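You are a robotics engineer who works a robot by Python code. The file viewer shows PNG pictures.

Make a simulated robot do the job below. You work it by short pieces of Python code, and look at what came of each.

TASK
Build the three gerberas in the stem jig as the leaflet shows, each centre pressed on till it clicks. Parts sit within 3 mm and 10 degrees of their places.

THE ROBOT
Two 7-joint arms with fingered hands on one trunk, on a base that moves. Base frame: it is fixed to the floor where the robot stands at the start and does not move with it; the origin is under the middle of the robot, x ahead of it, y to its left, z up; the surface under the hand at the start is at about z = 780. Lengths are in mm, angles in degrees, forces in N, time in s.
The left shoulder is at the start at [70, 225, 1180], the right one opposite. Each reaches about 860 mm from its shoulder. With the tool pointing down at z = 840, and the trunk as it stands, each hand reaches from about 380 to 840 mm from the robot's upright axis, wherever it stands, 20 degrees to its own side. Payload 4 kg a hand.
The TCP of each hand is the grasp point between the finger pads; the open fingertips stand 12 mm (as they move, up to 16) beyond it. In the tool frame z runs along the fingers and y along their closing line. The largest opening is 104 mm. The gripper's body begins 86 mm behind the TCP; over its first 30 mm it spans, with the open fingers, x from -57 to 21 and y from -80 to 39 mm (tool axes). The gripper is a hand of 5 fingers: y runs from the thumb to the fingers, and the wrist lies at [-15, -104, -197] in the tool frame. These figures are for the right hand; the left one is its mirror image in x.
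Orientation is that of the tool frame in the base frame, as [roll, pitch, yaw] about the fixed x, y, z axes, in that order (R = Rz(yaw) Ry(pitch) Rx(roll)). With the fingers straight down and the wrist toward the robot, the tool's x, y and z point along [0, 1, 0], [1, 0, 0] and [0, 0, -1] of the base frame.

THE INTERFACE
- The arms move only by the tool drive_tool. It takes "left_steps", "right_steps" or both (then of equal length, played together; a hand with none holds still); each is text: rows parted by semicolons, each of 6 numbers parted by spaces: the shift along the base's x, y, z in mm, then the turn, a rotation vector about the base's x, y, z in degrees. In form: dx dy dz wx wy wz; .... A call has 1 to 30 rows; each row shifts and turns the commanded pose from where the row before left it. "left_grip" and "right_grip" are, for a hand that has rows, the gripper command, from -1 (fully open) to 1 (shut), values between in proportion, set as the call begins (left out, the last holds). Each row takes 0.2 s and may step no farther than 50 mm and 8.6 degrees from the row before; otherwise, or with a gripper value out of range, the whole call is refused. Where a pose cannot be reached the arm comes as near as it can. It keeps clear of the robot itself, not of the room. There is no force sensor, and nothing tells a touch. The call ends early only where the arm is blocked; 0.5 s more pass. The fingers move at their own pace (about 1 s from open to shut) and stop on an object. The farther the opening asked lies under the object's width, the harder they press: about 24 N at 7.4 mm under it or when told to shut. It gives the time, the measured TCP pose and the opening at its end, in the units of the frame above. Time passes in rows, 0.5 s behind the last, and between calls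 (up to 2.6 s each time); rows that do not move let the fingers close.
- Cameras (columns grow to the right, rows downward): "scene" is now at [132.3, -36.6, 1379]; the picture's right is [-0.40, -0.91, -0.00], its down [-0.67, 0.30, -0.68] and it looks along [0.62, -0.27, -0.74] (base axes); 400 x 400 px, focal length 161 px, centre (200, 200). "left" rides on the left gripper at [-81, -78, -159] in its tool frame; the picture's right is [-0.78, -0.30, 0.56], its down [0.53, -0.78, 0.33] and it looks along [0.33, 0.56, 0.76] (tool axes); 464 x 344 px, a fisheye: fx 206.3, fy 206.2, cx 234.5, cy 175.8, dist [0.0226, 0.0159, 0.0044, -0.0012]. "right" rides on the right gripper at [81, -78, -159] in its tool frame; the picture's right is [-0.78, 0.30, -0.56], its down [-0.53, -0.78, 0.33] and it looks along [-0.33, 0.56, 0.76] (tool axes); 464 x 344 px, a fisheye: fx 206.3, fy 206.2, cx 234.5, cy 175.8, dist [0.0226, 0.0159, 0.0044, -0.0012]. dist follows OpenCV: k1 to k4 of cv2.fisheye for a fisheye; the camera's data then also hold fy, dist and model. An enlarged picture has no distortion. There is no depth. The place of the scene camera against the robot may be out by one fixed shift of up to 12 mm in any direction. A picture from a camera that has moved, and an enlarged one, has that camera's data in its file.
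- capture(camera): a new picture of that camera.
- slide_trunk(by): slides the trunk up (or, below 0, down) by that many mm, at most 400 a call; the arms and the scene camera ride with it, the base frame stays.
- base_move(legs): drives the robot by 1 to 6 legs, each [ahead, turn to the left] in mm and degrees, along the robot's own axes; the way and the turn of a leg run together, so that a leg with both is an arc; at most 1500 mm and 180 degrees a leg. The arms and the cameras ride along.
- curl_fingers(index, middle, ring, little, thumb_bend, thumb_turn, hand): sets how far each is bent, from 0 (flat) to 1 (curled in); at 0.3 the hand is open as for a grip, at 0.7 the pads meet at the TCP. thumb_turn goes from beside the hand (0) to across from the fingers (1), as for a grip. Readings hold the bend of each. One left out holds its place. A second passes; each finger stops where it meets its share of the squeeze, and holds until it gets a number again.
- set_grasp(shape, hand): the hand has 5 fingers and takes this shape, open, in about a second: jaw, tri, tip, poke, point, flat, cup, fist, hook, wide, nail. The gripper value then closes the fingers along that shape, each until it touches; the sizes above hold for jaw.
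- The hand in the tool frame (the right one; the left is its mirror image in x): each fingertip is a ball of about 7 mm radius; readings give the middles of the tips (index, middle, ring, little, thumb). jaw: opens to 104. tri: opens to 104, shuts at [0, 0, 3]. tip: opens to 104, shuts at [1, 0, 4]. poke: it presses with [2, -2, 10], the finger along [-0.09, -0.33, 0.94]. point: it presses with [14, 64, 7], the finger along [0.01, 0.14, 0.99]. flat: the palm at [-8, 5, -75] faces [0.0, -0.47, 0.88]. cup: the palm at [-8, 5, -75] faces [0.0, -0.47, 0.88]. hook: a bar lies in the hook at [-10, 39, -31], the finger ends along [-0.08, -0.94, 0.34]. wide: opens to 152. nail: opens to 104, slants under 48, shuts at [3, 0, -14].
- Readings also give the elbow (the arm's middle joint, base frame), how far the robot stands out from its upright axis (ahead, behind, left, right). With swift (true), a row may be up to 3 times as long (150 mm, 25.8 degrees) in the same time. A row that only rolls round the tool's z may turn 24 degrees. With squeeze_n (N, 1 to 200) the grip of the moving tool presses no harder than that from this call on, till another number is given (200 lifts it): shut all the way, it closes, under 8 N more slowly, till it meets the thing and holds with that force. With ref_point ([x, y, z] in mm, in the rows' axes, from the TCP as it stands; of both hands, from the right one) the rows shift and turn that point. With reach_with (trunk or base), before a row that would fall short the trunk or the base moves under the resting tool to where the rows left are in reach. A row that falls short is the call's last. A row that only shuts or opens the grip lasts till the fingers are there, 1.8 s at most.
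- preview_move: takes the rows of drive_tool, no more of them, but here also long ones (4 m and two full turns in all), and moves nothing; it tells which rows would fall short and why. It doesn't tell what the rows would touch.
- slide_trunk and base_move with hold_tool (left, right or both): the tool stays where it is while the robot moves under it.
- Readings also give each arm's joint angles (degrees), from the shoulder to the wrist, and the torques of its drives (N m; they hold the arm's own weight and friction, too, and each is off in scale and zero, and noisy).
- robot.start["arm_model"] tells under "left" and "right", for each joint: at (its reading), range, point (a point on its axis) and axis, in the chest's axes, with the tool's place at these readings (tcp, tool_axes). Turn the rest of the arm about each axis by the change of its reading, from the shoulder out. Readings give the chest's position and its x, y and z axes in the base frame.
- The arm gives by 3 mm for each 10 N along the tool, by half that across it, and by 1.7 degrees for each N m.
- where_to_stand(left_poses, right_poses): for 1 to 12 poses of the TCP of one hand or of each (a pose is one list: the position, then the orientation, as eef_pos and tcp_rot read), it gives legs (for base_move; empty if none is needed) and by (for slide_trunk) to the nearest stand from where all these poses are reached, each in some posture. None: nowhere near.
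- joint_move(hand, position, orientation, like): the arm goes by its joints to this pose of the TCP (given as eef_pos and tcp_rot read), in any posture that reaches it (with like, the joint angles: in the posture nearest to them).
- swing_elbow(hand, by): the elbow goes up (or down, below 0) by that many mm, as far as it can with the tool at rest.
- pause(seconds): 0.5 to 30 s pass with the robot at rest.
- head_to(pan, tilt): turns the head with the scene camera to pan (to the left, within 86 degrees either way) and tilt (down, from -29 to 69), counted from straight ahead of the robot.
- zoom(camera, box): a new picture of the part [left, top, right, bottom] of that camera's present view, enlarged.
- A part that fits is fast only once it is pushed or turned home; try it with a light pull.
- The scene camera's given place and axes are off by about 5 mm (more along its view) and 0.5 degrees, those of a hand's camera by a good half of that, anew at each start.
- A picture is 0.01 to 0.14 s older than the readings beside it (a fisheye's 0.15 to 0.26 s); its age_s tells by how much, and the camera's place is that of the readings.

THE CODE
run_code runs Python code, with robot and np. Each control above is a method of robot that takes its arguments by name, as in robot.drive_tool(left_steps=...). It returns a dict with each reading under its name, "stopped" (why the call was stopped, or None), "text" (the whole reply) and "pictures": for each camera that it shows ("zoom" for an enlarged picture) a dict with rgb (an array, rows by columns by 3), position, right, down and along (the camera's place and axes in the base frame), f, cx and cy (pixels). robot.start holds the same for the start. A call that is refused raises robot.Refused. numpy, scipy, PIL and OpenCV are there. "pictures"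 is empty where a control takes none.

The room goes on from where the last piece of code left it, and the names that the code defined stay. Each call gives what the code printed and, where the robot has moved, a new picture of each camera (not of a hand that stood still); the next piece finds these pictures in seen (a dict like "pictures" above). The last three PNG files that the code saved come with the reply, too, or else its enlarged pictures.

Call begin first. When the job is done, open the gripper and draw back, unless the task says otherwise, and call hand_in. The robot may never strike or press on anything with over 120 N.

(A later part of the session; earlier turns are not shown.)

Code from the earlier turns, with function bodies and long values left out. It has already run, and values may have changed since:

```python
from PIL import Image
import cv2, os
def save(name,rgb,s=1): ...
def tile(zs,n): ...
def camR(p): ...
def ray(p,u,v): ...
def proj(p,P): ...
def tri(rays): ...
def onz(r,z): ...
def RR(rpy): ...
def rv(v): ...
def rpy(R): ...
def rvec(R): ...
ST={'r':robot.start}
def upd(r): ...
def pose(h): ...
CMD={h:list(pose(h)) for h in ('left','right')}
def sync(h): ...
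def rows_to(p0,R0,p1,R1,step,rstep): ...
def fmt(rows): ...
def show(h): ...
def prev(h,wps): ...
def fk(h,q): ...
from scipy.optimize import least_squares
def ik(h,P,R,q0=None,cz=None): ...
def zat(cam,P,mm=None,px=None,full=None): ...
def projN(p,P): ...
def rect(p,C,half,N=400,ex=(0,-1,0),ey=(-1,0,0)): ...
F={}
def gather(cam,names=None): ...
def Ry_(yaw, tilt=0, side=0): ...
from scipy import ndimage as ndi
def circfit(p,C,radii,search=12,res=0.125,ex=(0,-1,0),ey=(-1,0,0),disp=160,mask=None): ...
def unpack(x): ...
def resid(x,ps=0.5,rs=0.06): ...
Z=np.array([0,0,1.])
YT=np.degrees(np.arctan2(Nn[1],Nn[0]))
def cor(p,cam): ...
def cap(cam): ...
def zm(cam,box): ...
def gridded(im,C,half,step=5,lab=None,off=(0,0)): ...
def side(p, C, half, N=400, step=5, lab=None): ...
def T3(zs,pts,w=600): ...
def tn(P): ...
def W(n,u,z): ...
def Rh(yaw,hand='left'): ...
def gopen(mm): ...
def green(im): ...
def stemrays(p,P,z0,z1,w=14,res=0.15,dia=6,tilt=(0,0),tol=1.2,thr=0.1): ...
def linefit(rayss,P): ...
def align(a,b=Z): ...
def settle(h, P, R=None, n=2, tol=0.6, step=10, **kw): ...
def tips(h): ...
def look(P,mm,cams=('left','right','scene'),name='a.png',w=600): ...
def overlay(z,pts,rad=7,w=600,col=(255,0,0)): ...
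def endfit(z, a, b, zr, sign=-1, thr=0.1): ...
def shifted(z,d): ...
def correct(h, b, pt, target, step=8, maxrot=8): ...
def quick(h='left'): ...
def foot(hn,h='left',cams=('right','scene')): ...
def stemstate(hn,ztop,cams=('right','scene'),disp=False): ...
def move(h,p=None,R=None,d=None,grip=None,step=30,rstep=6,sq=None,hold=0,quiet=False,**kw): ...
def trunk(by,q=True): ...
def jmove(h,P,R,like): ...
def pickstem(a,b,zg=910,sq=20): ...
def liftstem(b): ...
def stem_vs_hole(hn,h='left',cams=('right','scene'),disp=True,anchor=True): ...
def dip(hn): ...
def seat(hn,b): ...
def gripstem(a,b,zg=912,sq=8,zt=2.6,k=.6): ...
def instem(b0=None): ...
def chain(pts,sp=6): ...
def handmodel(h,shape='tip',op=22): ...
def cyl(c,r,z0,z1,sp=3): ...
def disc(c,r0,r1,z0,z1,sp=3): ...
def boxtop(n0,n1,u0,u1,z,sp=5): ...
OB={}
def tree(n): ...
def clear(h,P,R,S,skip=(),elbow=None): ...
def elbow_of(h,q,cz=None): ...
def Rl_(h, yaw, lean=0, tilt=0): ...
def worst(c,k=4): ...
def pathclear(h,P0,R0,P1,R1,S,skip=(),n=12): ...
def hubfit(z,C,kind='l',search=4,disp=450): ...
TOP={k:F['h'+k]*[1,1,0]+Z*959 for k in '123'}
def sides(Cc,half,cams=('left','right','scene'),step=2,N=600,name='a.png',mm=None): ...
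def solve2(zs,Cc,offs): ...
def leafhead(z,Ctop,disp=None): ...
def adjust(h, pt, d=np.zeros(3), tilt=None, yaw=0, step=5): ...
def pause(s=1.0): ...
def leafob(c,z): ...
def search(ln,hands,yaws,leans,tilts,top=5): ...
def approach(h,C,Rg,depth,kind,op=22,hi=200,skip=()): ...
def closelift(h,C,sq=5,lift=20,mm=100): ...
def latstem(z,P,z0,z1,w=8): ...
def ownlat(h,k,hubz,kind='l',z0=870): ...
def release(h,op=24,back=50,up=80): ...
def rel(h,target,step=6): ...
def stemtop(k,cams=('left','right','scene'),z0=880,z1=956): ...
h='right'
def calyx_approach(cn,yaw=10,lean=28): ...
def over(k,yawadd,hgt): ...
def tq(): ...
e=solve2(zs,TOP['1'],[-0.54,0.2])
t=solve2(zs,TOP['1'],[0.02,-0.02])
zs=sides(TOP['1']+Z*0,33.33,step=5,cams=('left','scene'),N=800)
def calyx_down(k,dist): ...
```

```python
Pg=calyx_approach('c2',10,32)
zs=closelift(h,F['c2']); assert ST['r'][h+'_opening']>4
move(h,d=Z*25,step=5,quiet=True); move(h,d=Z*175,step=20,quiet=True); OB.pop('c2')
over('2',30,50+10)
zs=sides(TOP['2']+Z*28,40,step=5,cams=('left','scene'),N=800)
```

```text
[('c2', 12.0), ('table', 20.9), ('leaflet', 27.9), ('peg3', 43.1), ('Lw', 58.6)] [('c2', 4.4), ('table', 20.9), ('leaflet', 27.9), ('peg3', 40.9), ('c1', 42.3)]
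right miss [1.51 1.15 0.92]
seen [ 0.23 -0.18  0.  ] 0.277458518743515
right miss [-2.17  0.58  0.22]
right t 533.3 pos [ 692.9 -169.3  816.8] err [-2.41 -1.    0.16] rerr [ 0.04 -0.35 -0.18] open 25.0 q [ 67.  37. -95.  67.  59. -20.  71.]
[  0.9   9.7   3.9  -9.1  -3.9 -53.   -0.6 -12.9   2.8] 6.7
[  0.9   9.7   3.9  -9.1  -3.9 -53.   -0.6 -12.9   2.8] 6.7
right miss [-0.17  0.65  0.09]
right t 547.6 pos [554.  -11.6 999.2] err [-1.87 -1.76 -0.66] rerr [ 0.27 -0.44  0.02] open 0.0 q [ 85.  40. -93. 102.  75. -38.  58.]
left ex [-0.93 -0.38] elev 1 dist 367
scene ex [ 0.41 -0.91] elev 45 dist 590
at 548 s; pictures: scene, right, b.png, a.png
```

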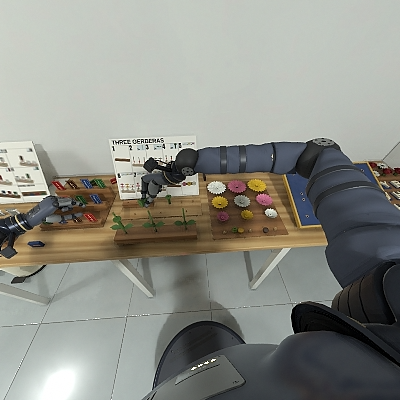

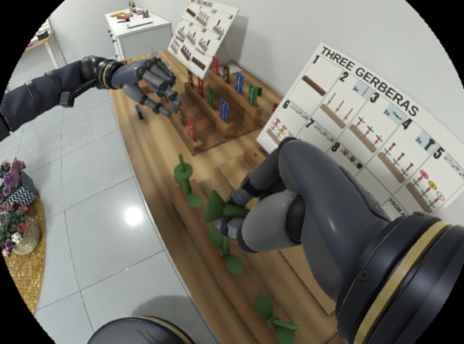

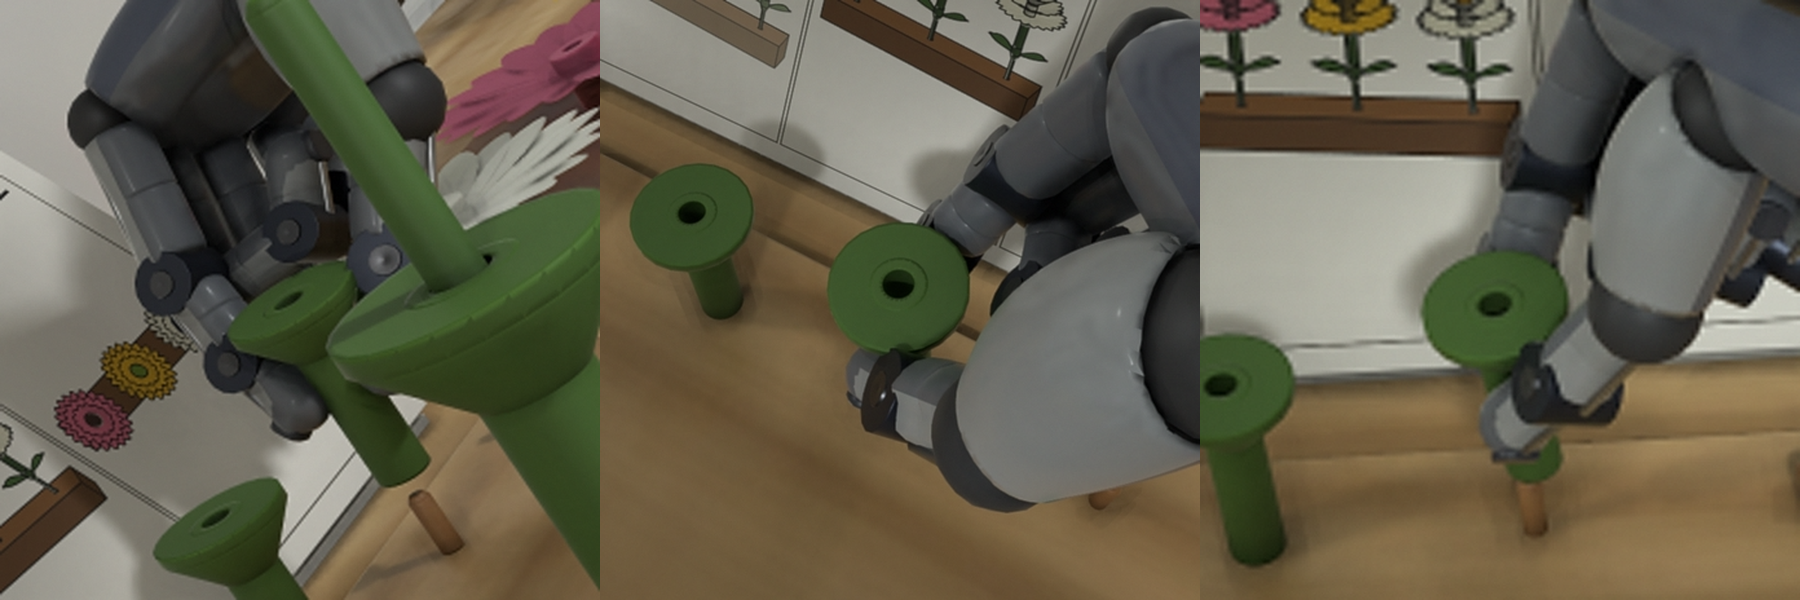

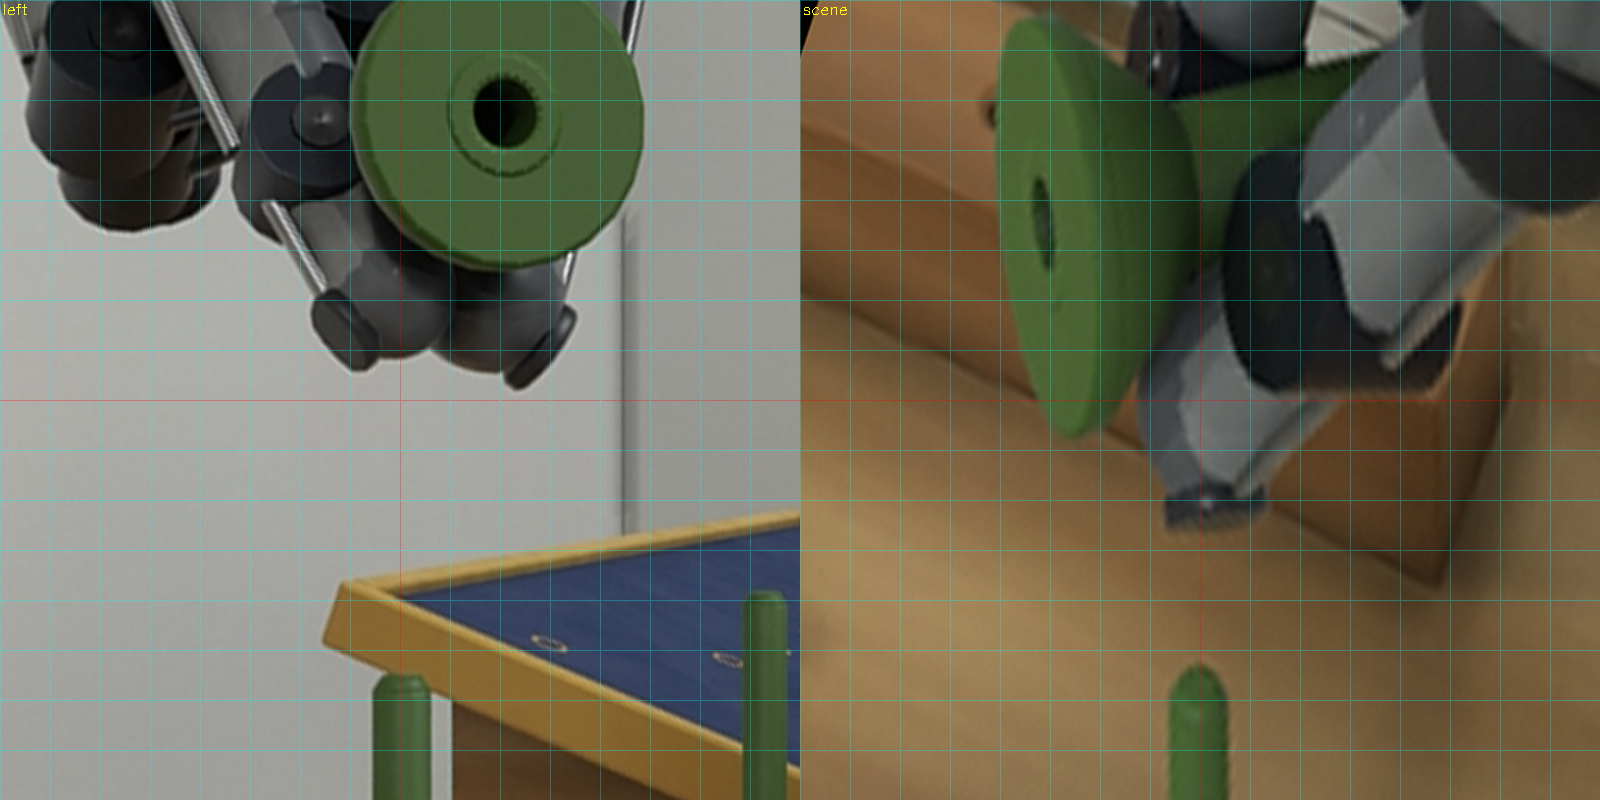

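```python
Cd=TOP['2']+W(-12,15,56)
zs=look(Cd,75); print(ST['r']['right_fingertips'],ST['r']['right_bend'])
```

```text
[[1.3, 2.8, 3.2], [-7.9, -3.6, -56.9], [-25.3, -5.3, -63.5], [-37.3, -6.1, -68.9], [0.5, -7.8, 2.9]] [0.7, 1.0, 1.0, 1.0, 0.7, 1.0]
at 548 s; pictures: a.png
```

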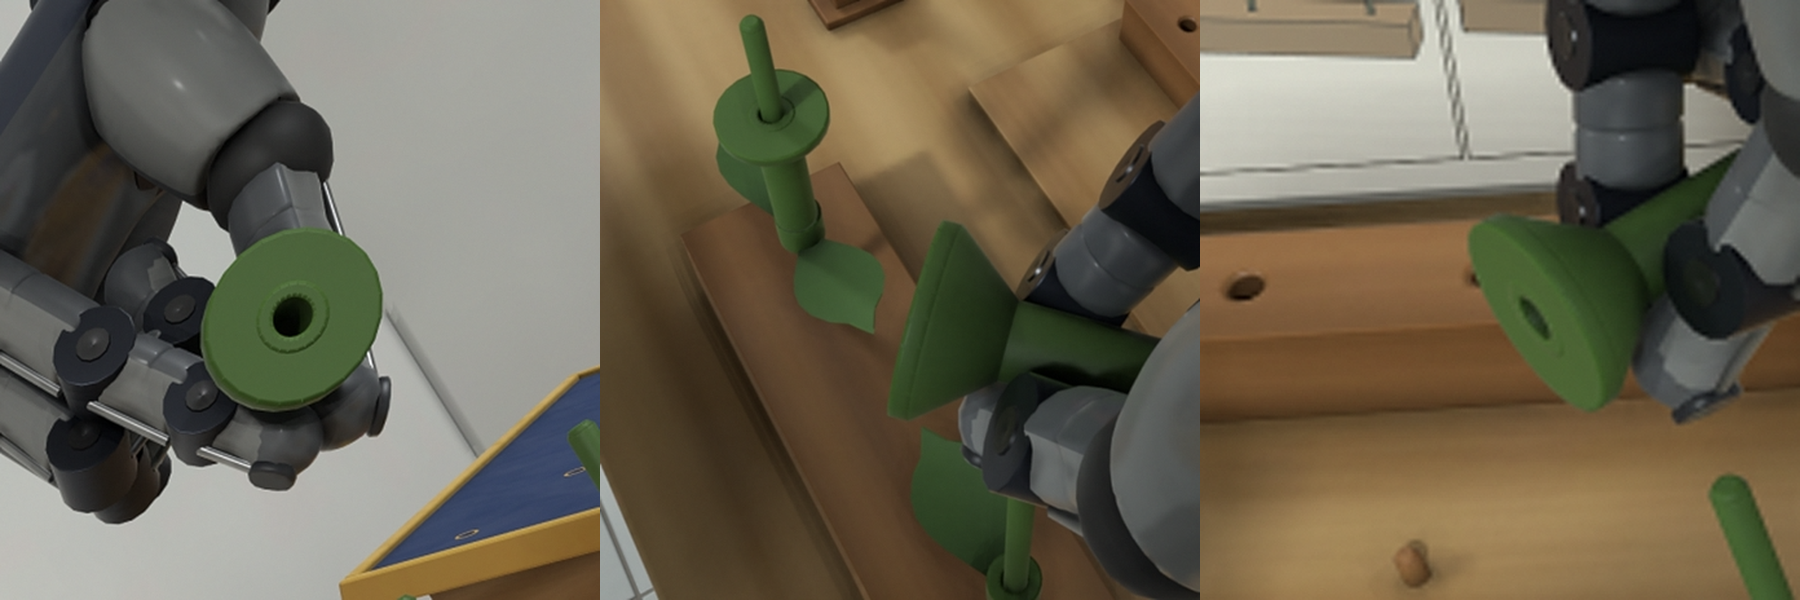

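```python
def rr(zs,i,pt,w=600):
    z=zs[i]; k=z['rgb'].shape[0]/w; return ray(z,(pt[0]-i*w)*k,pt[1]*k)
def fitdisc(zs,cen,rim,r=15,n0=None):
    C0,e=T3(zs,cen); print(tn(C0),e)
    def f(x):
        n=np.array([np.cos(x[3])*np.cos(x[4]),np.sin(x[3])*np.cos(x[4]),np.sin(x[4])]); a=np.cross(n,Z+[.01,0,0]); a/=np.linalg.norm(a); b=np.cross(n,a)
        th=np.linspace(0,2*np.pi,720)[:,None]; Cp=x[:3]+r*(np.cos(th)*a+np.sin(th)*b); out=[]
        for i,pt in rim:
            o,d=rr(zs,i,pt); out.append(np.linalg.norm(np.cross(Cp-o,d),axis=1).min())
        for i,pt in enumerate(cen):
            if pt is not None: o,d=rr(zs,i,pt); out+=list(np.cross(x[:3]-o,d))
        return out
    s=least_squares(f,np.r_[C0,np.arctan2(n0[1],n0[0]),np.arcsin(n0[2])],diff_step=1e-3,x_scale=[1,1,1,.05,.05]); x=s.x
    print(np.round(s.fun,1)); return x[:3],np.array([np.cos(x[3])*np.cos(x[4]),np.sin(x[3])*np.cos(x[4]),np.sin(x[4])])
Cd,nd=fitdisc(zs,[(292,317),(917,317),(1533,316)],[(1,(945,222)),(1,(889,413)),(2,(1470,240)),(2,(1590,408)),(2,(1490,305)),(2,(1540,375)),(2,(1560,300)),(2,(1515,245)),(0,(382,300)),(0,(345,238))],n0=W(-.5,.85,-.1))
print(tn(Cd),tn(nd))
# tube direction from its silhouettes
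def planeN(i,a,b): 
    n=np.cross(rr(zs,i,a)[1],rr(zs,i,b)[1]); return n/np.linalg.norm(n)
ax=np.cross(planeN(1,(917,317),(1140,370)),planeN(2,(1533,316),(1700,218))); ax/=np.linalg.norm(ax); ax*=np.sign(ax@nd); print(tn(ax))
P,R=pose('right'); print(R.T@(Cd-P),R.T@nd)
```

```text
[ 509.94  190.81 1014.76] [0.27 0.52 0.35]
[ 0.4  0.4  0.5  0.1  0.1  0.2  0.   0.1  0.3  1.  -0.6 -0.1 -0.8  0.1 -0.2 -0.   0.1  0.3  0.1]
[ 510.43  191.03 1014.22] [-0.35  0.89 -0.3 ]
[-0.74  0.66  0.14]
[22.73 -3.15 -3.51] [0.61 0.3  0.74]
at 548 s; pictures: none, as the robot has not moved
```

```python
def basis(n):
    n=np.array(n,float)/np.linalg.norm(n); a=np.cross(n,[.3,.2,.9] if abs(n[2])<.7 else [1,0,0]); a/=np.linalg.norm(a); return a,np.cross(n,a),n
def circ(C,n,r,k=60):
    a,b,n=basis(n); th=np.linspace(0,2*np.pi,k,endpoint=False)[:,None]; return C+r*(np.cos(th)*a+np.sin(th)*b)
def draw_circ(z,cs,w=600):
    im=np.array(Image.fromarray(z['rgb']).resize((w,w),Image.LANCZOS)); k=w/z['rgb'].shape[0]
    for c in cs:
        u,v=projN(z,c)
        for x,y in zip(u,v): cv2.circle(im,(int(x*k),int(y*k)),1,(255,0,0),-1)
    return im
masks=[]
for z in zs:
    g=cv2.GaussianBlur(green(z['rgb']),(0,0),1)>0.12; u,v=proj(z,Cd); l,_=ndi.label(g); 
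    m=l==l[int(v),int(u)+12]; masks.append(ndi.binary_fill_holes(m))
def sil(z,C,n,sh):
    N=z['rgb'].shape[0]; im=np.zeros((N,N),np.uint8)
    pts=np.vstack([circ(C,n,15),circ(C-3*n,n,15),circ(C-14*n,n,6.2)]); u,v=projN(shifted(z,sh),pts)
    cv2.fillConvexPoly(im,cv2.convexHull(np.round(np.c_[u-.5,v-.5]*16).astype(np.int32)),255,cv2.LINE_AA,4); a=im/255.
    im=np.zeros((N,N),np.uint8); pts=np.vstack([circ(C-13*n,n,6.2),circ(C-50*n,n,6.2)]); u,v=projN(shifted(z,sh),pts)
    cv2.fillConvexPoly(im,cv2.convexHull(np.round(np.c_[u-.5,v-.5]*16).astype(np.int32)),255,cv2.LINE_AA,4)
    return a,im/255.
from scipy.optimize import minimize
def cost(x):
    n=np.array([np.cos(x[3]/30)*np.cos(x[4]/30),np.sin(x[3]/30)*np.cos(x[4]/30),np.sin(x[4]/30)]); c=0
    for z,m in zip(zs,masks):
        a,b=sil(z,x[:3],n,0); c+=(m*(1-np.maximum(a,b))).sum()+(a*(~m)).sum()*0.7
    return c
n0=W(-.55,.83,0); s=minimize(cost,np.r_[Cd,30*np.arctan2(n0[1],n0[0]),0],method='Powell',options=dict(maxiter=6,xtol=0.02)); x=s.x
Cd=x[:3]; nd=np.array([np.cos(x[3]/30)*np.cos(x[4]/30),np.sin(x[3]/30)*np.cos(x[4]/30),np.sin(x[4]/30)]); print(tn(Cd),tn(nd),s.fun)
save('a.png',tile([draw_circ(z,[circ(Cd,nd,15),circ(Cd-14*nd,nd,6.2),circ(Cd-32*nd,nd,6.2),circ(Cd-50*nd,nd,6.2)]) for z in zs],3))
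print(R.T@(Cd-P),R.T@nd,R.T@(Cd-50*nd-P))
```

```text
[ 509.75  190.34 1015.09] [-0.72  0.68  0.1 ] 1979.9866666666667
[23.12 -4.11 -4.3 ] [ 0.89 -0.12  0.44] [-21.53   1.65 -26.06]
at 548 s; pictures: a.png
```

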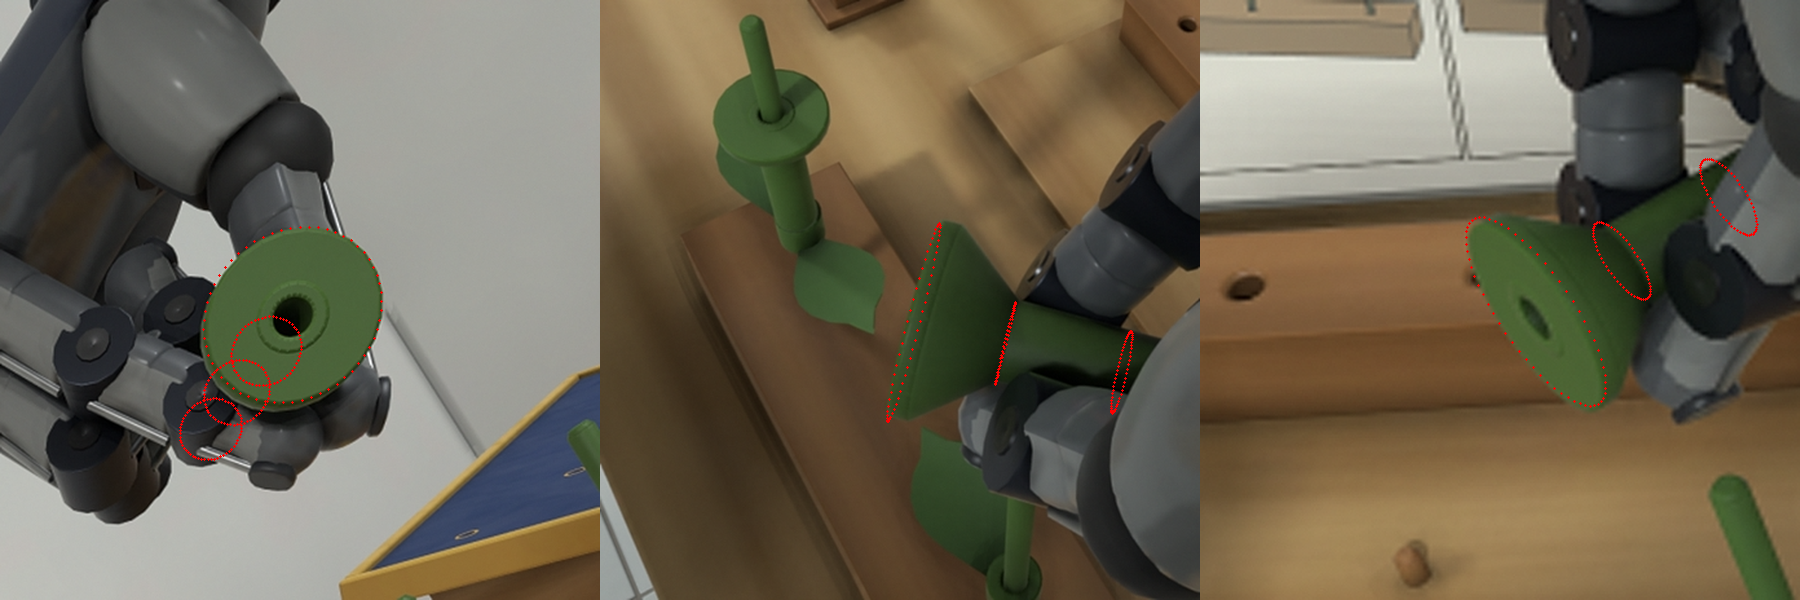

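```python
zt=-nd; yt=np.cross(Z,zt); yt/=np.linalg.norm(yt); RH=np.array([np.cross(yt,zt),yt,zt]).T
def handpts(h,S,P=None,R=None):
    if P is None: P,R=pose(h)
    return P+S[:,:3]@R.T,S[:,3]
A,ra=handpts('right',handmodel('right',op=0)); Ph=Cd-nd*2.3-zt*3.3
B,rb=handpts('left',handmodel('left','tri',40),Ph,RH)
D=np.linalg.norm(A[:,None]-B[None],axis=2)-ra[:,None]-rb[None]; print('hand gap',D.min())
q=ik('left',Ph,RH,q0=[20,35,-60,100,110,30,10]); print(q,worst(clear('left',Ph,RH,handmodel('left','tri',40),(),elbow_of('left',q[0]))))
move('left',W(500,470,1110),quiet=True)
upd(robot.set_grasp(shape='tri',hand='left'))
P1=W(480,440,1110); q=ik('left',P1,RH,q0=[20,35,-50,100,90,20,30]); print(q)
jmove('left',P1,RH,q[0])
move('left',W(450,300,1080),grip=gopen(42),quiet=True)
move('left',Ph-zt*50,step=15); pause(0.8)
r=prev('left',[(Ph,RH)])
zs=look(Cd,110)
```

```text
hand gap 8.33914952008153
(array([ 52.,  42., -84., 119., 149.,  50.,  -3.]), 0.0, 15) [('stem2', 46.0), ('stem1', 58.7), ('cal1', 68.1), ('leaf2', 100.4)]
(array([ 80.,  76., -97., 111., 130.,  14.,  40.]), 0.0, 33)
left t 553.9 pos [ 602.5  249.2 1109.7] err [ 0.37  1.33 -0.3 ] rerr [-0.02  0.   -0.09] open 96.3 q [ 77.  76. -94. 111. 130.  13.  39.]
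left t 557.5 pos [ 523.3   47.8 1020.5] err [ 1.89 -0.77  0.07] rerr [ 0.02 -0.08 -0.1 ] open 41.8 q [  69.   50. -106.  125.  143.   56.   14.]
every row is in reach
left fingertips at the last pose, as now bent (base frame): [[571.0, 12.0, 1024.0], [570.0, 14.0, 1006.0], [512.0, 52.0, 996.0], [506.0, 59.0, 985.0], [519.0, -12.0, 1015.0]]
at 558 s; pictures: scene, left, a.png
```

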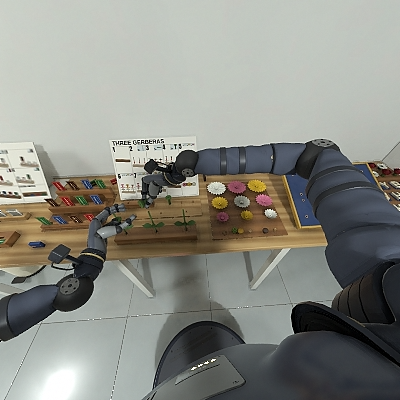

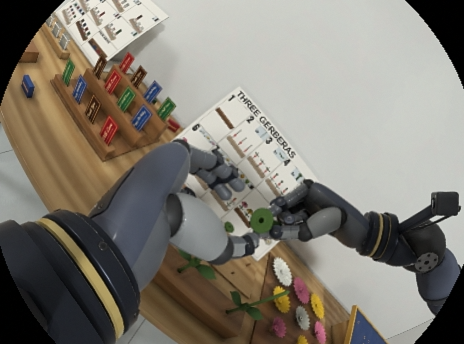

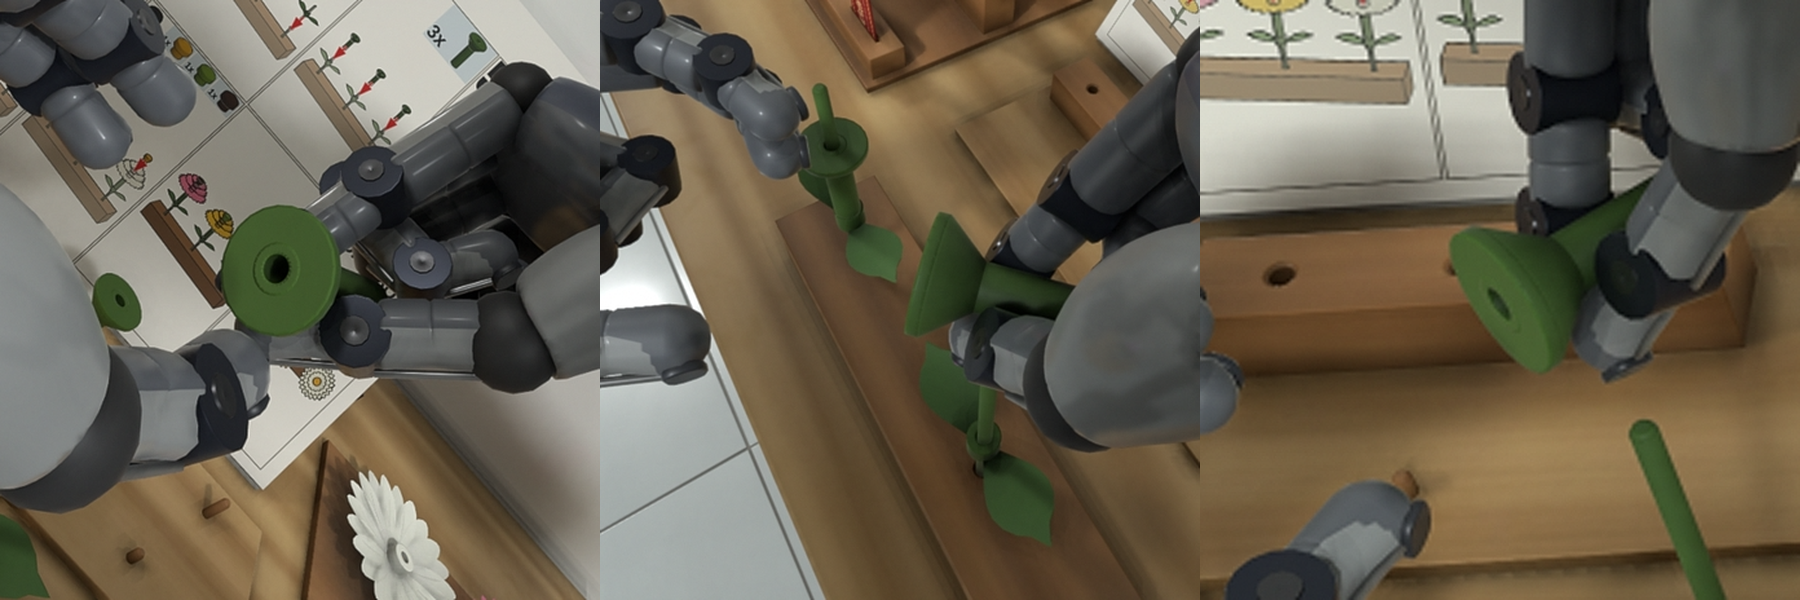

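```python
rel('left',Ph-zt*15,step=8); rel('left',Ph,step=4)
zs=look(Cd,85); T=tips('left')[[0,1,4]]
print([(np.round((t-Cd)@nd,1),np.round(np.linalg.norm(np.cross(t-Cd,nd)),1)) for t in T])
save('a.png',tile([overlay(z,T) for z in zs],3))
```

```text
left miss [ 0.12  0.84 -0.46]
left miss [0.64 0.65 0.51]
[(np.float64(-3.6), np.float64(31.0)), (np.float64(-3.4), np.float64(30.5)), (np.float64(-2.1), np.float64(28.4))]
at 562 s; pictures: scene, left, a.png
```

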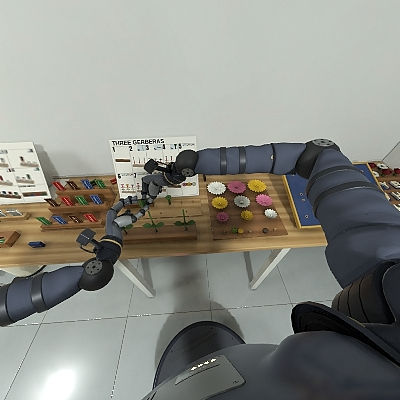

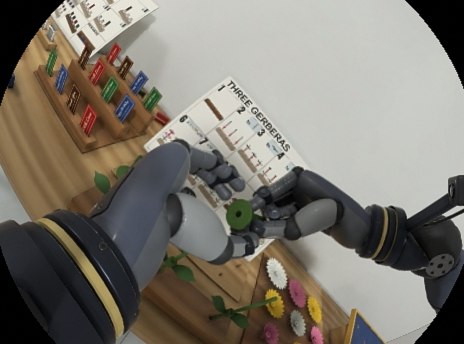

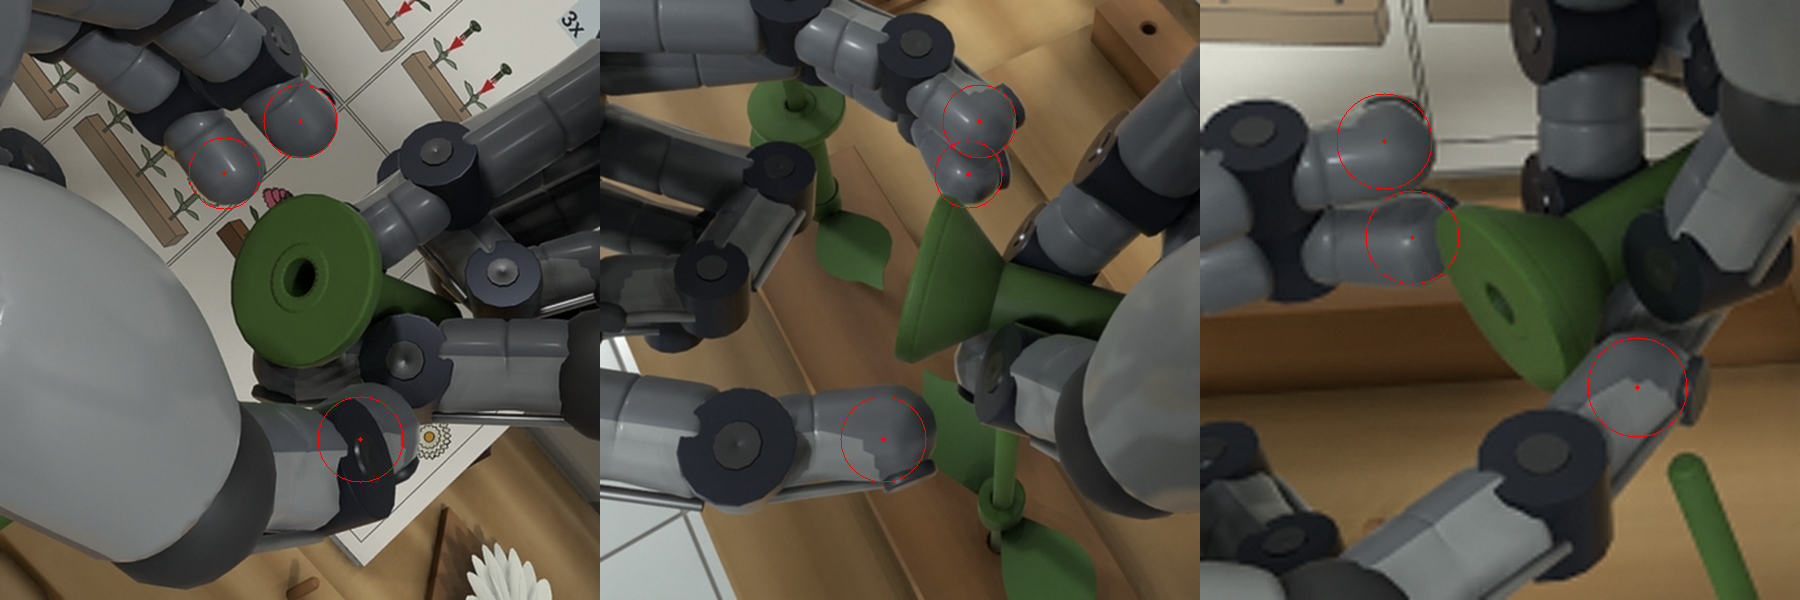

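```python
move('left',d=-zt*0.7,quiet=True)
move('left',grip=1,sq=4,hold=8,quiet=True); pause(2); print(ST['r']['left_fingertips'],ST['r']['left_opening'])
zs=look(Cd,85,name='b.png'); pause(3); print(ST['r']['left_fingertips'],ST['r']['left_opening']); zs=look(Cd,85)
```

```text
[[-9.5, 15.5, 3.7], [8.6, 17.7, 4.7], [25.4, -6.2, -61.3], [35.5, -6.4, -67.3], [-0.1, -20.0, 3.2]] 19.5
[[-9.5, 15.5, 3.7], [8.6, 17.7, 4.7], [25.0, -4.8, -62.4], [36.6, -6.0, -68.3], [-1.0, -20.1, 3.1]] 20.0
at 570 s; pictures: scene, left, b.png, a.png
```

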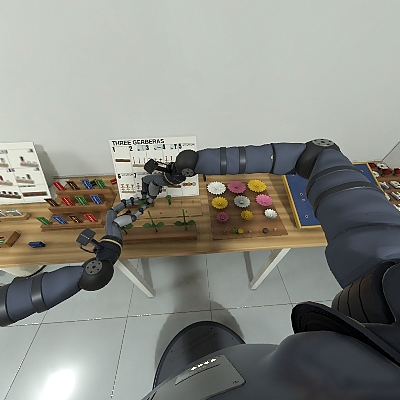

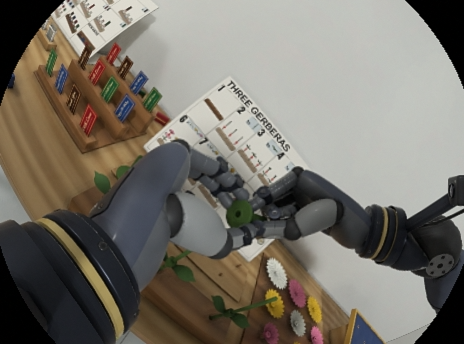

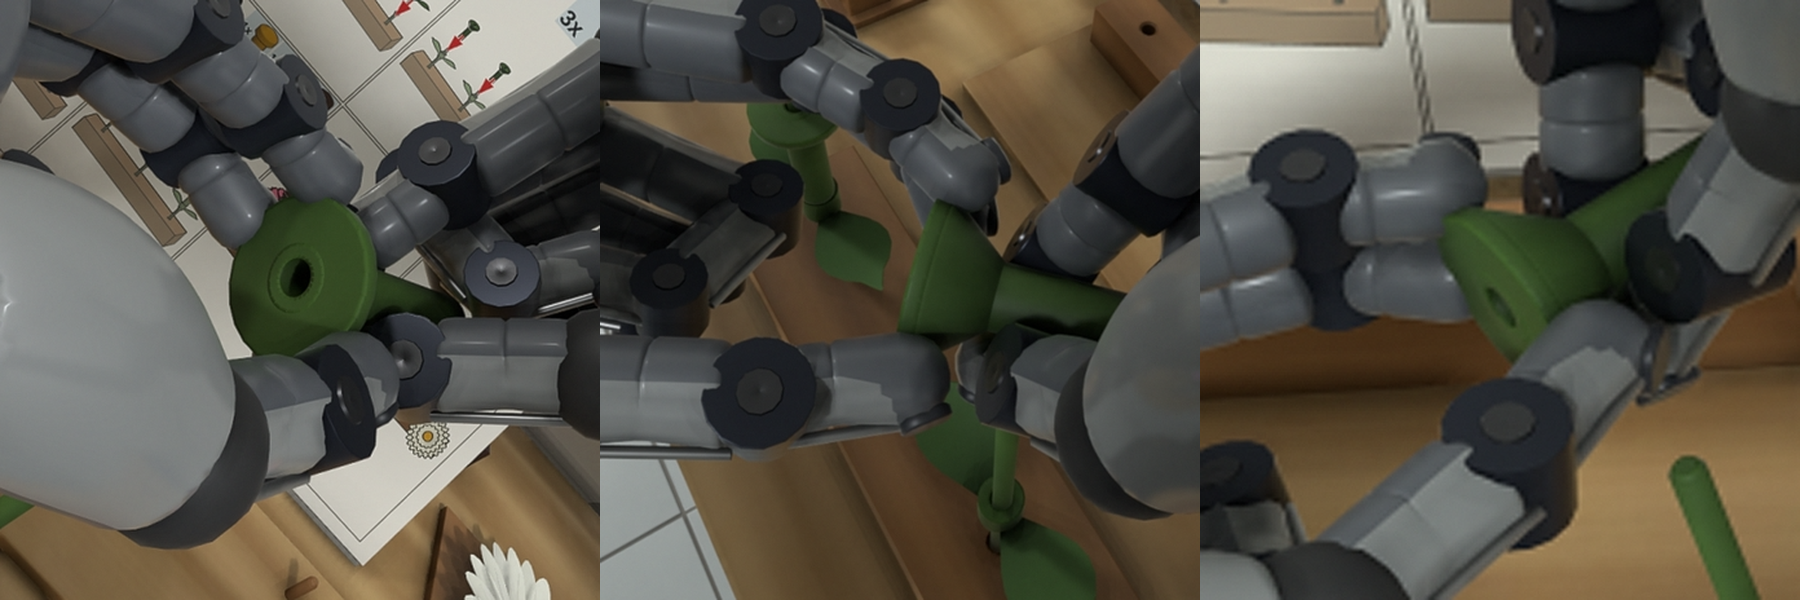

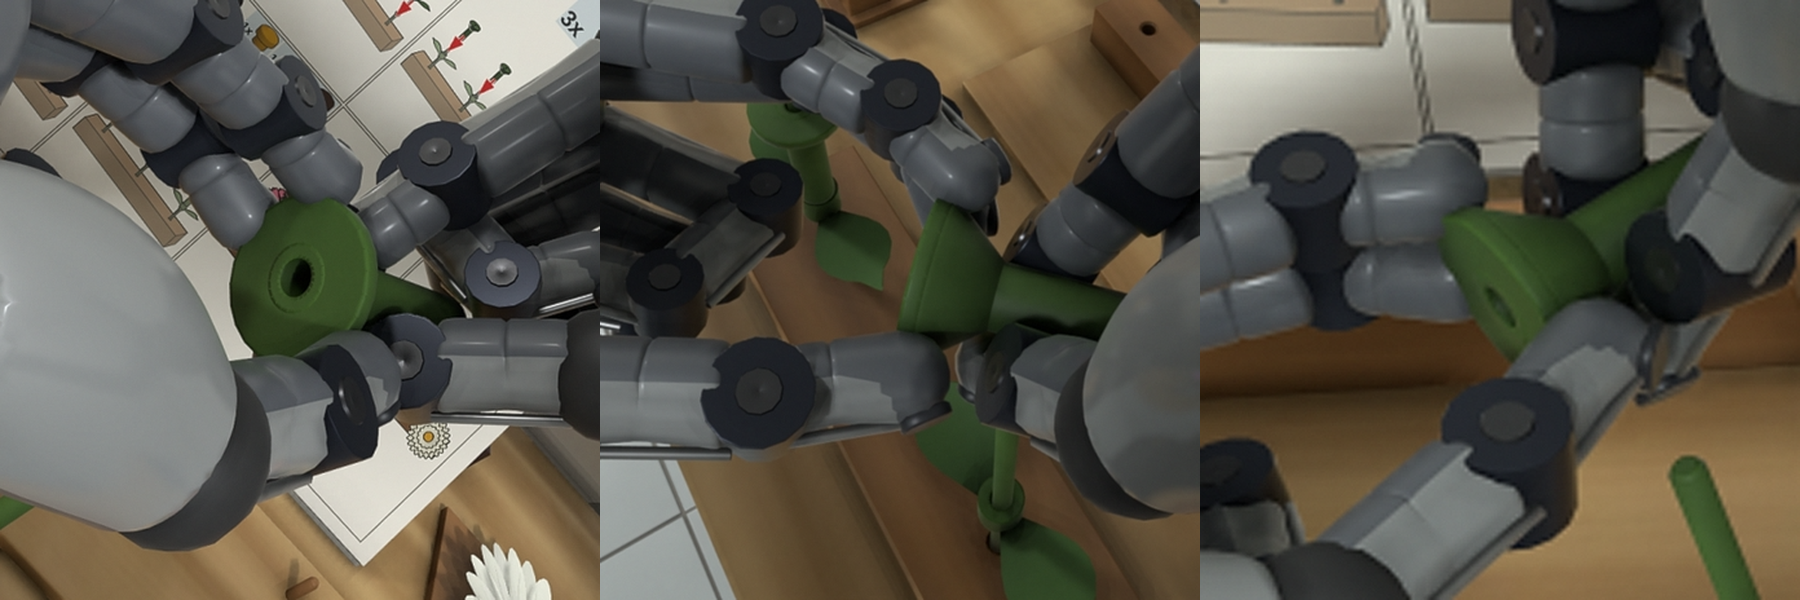

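```python
move('right',d=zt*6,step=2,quiet=True); pause(0.6); print(ST['r']['left_fingertips'],ST['r']['left_opening'])
zs=look(Cd,85)
```

```text
[[-9.5, 15.5, 3.7], [8.6, 17.7, 4.7], [25.0, -4.8, -62.4], [36.6, -6.0, -68.3], [-1.0, -20.1, 3.1]] 20.0
at 571 s; pictures: scene, right, a.png
```

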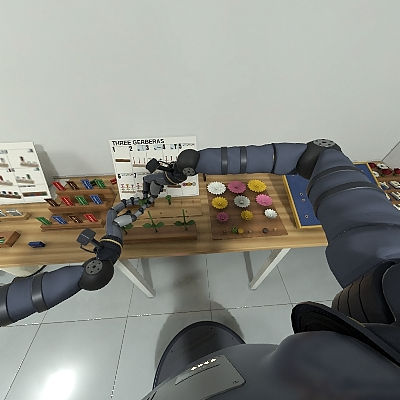

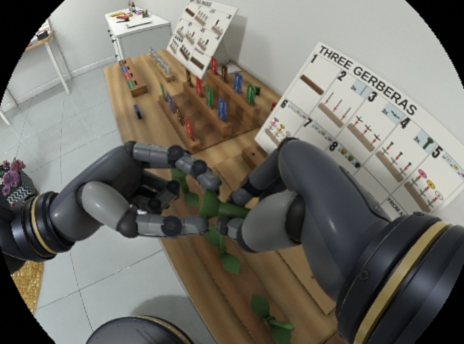

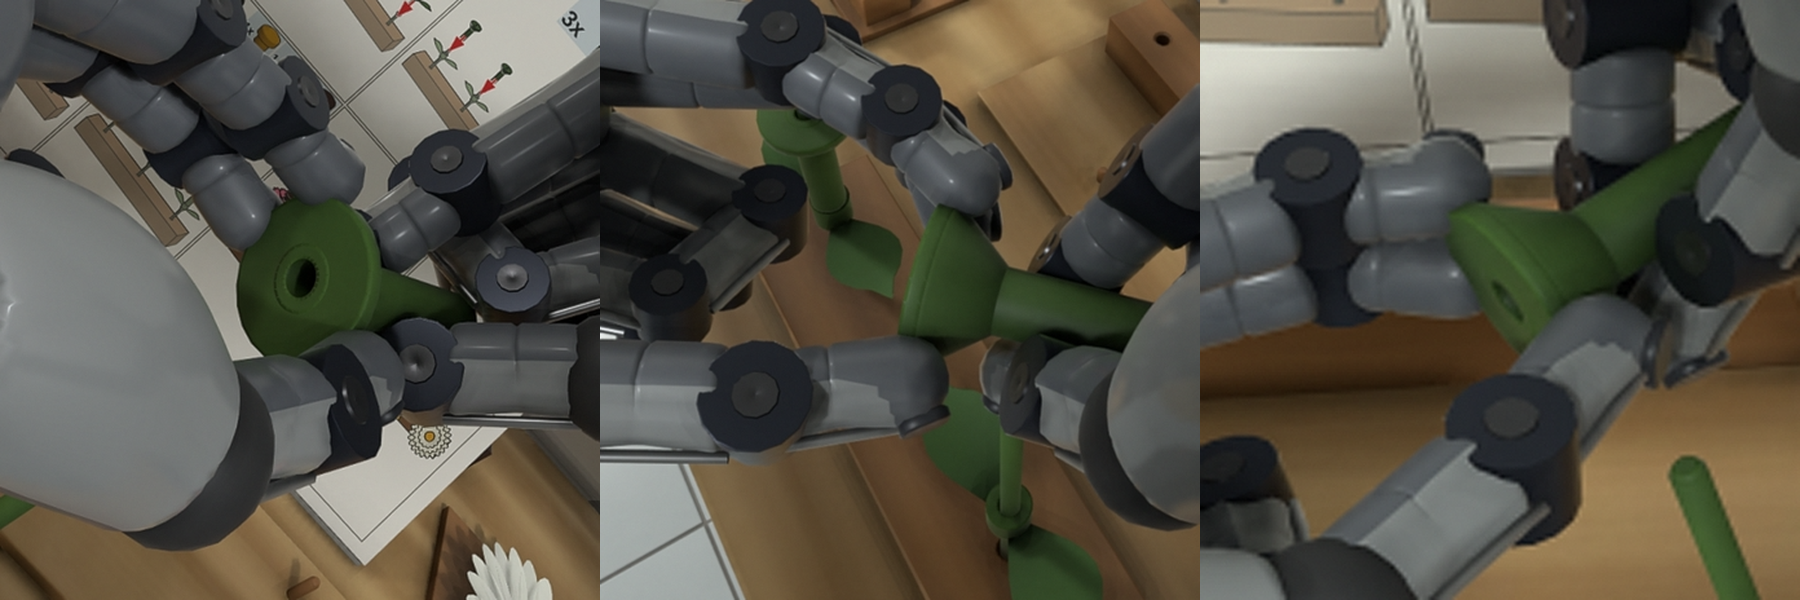

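```python
r=upd(robot.curl_fingers(hand='right',index=0.62,thumb_bend=0.62)); pause(0.5); print(ST['r']['right_fingertips'],ST['r']['left_opening'])
zs=look(Cd,85,name='b.png')
move('right',d=zt*10+Z*2,step=3,quiet=True); pause(0.6); print(ST['r']['left_fingertips'],ST['r']['left_opening'])
zs=look(Cd,85)
```

```text
[[4.2, 11.7, 3.9], [-7.9, -3.6, -56.9], [-25.3, -5.3, -63.5], [-37.3, -6.1, -68.9], [-1.6, -17.8, 3.4]] 18.9
[[-9.0, 15.3, 4.3], [8.6, 17.7, 4.7], [25.0, -4.8, -62.4], [36.6, -6.0, -68.3], [-0.8, -20.4, 4.4]] 18.9
at 575 s; pictures: scene, right, b.png, a.png
```

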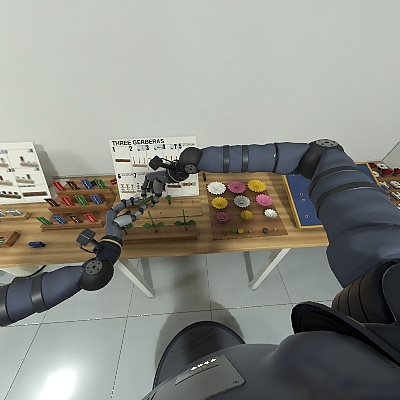

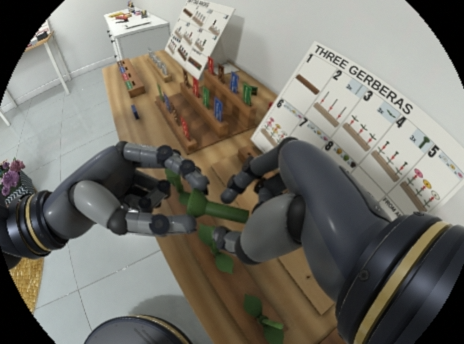

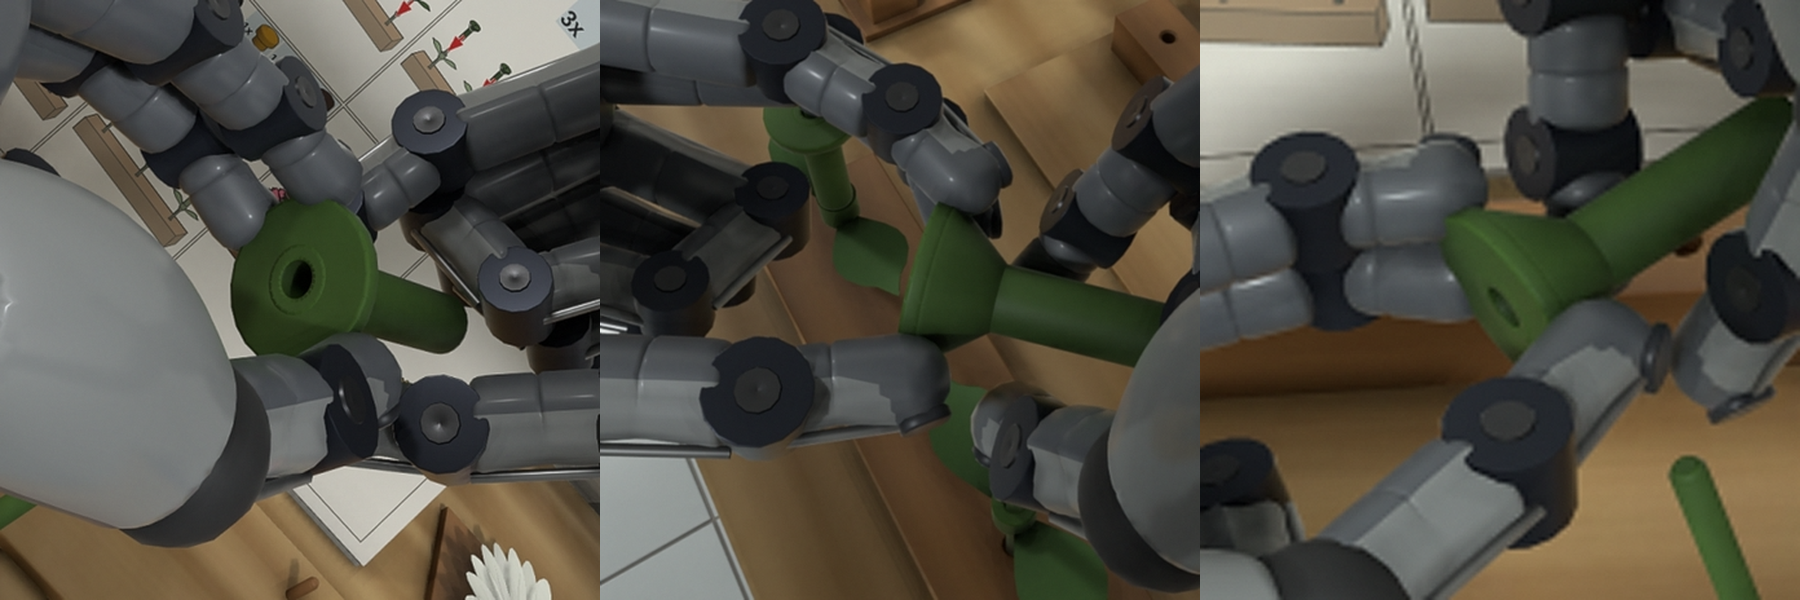

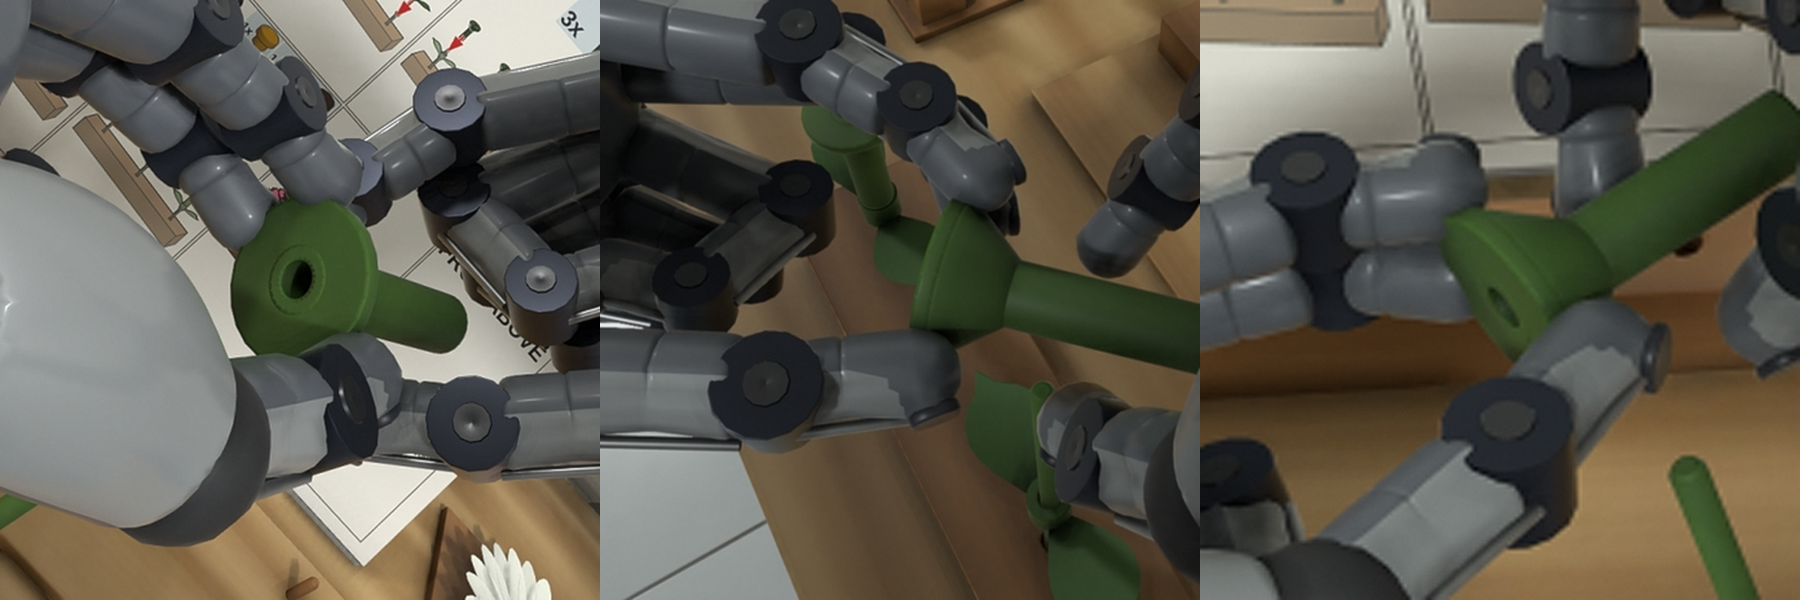

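```python
move('right',d=zt*45+Z*6,step=8,quiet=True); move('right',W(600,-20,1050),quiet=True)
upd(robot.set_grasp(shape='tip',hand='right'))
PR,RR_=W(570,-70,925),Ry_(YT+65,48)
move('right',W(570,-70,1030),RR_,grip=gopen(24),quiet=True); move('right',PR)
h='left'
move(h,W(540,280,1130),step=20,quiet=True)
Rn=Rl_(h,-25,0); q=ik(h,W(560,280,1120),Rn,q0=[70,30,-70,100,60,-70,30]); print(q)
jmove(h,W(560,280,1120),Rn,q[0])
P,R=pose(h); zs=sides(P-Z*20,40,step=5,cams=('right','scene'),N=800)
```

```text
right t 583.6 pos [ 508.4 -265.2  925.6] err [-2.66 -3.26  0.6 ] rerr [ 0.14 -0.14  0.34] open 22.5 q [ -8.  53.  -6. 103. 138. -31. -90.]
(array([ 92.,  31., -76.,  83.,  85., -69.,   8.]), 0.0, 46)
left t 590.4 pos [ 623.4   70.1 1119.1] err [ 1.24 -0.01 -0.9 ] rerr [ 0.    0.   -0.16] open 19.2 q [ 90.  31. -73.  84.  84. -71.   7.]
right ex [ 0.96 -0.27] elev -14 dist 507
scene ex [ 0.55 -0.84] elev 32 dist 586
at 590 s; pictures: scene, right, left, a.png
```

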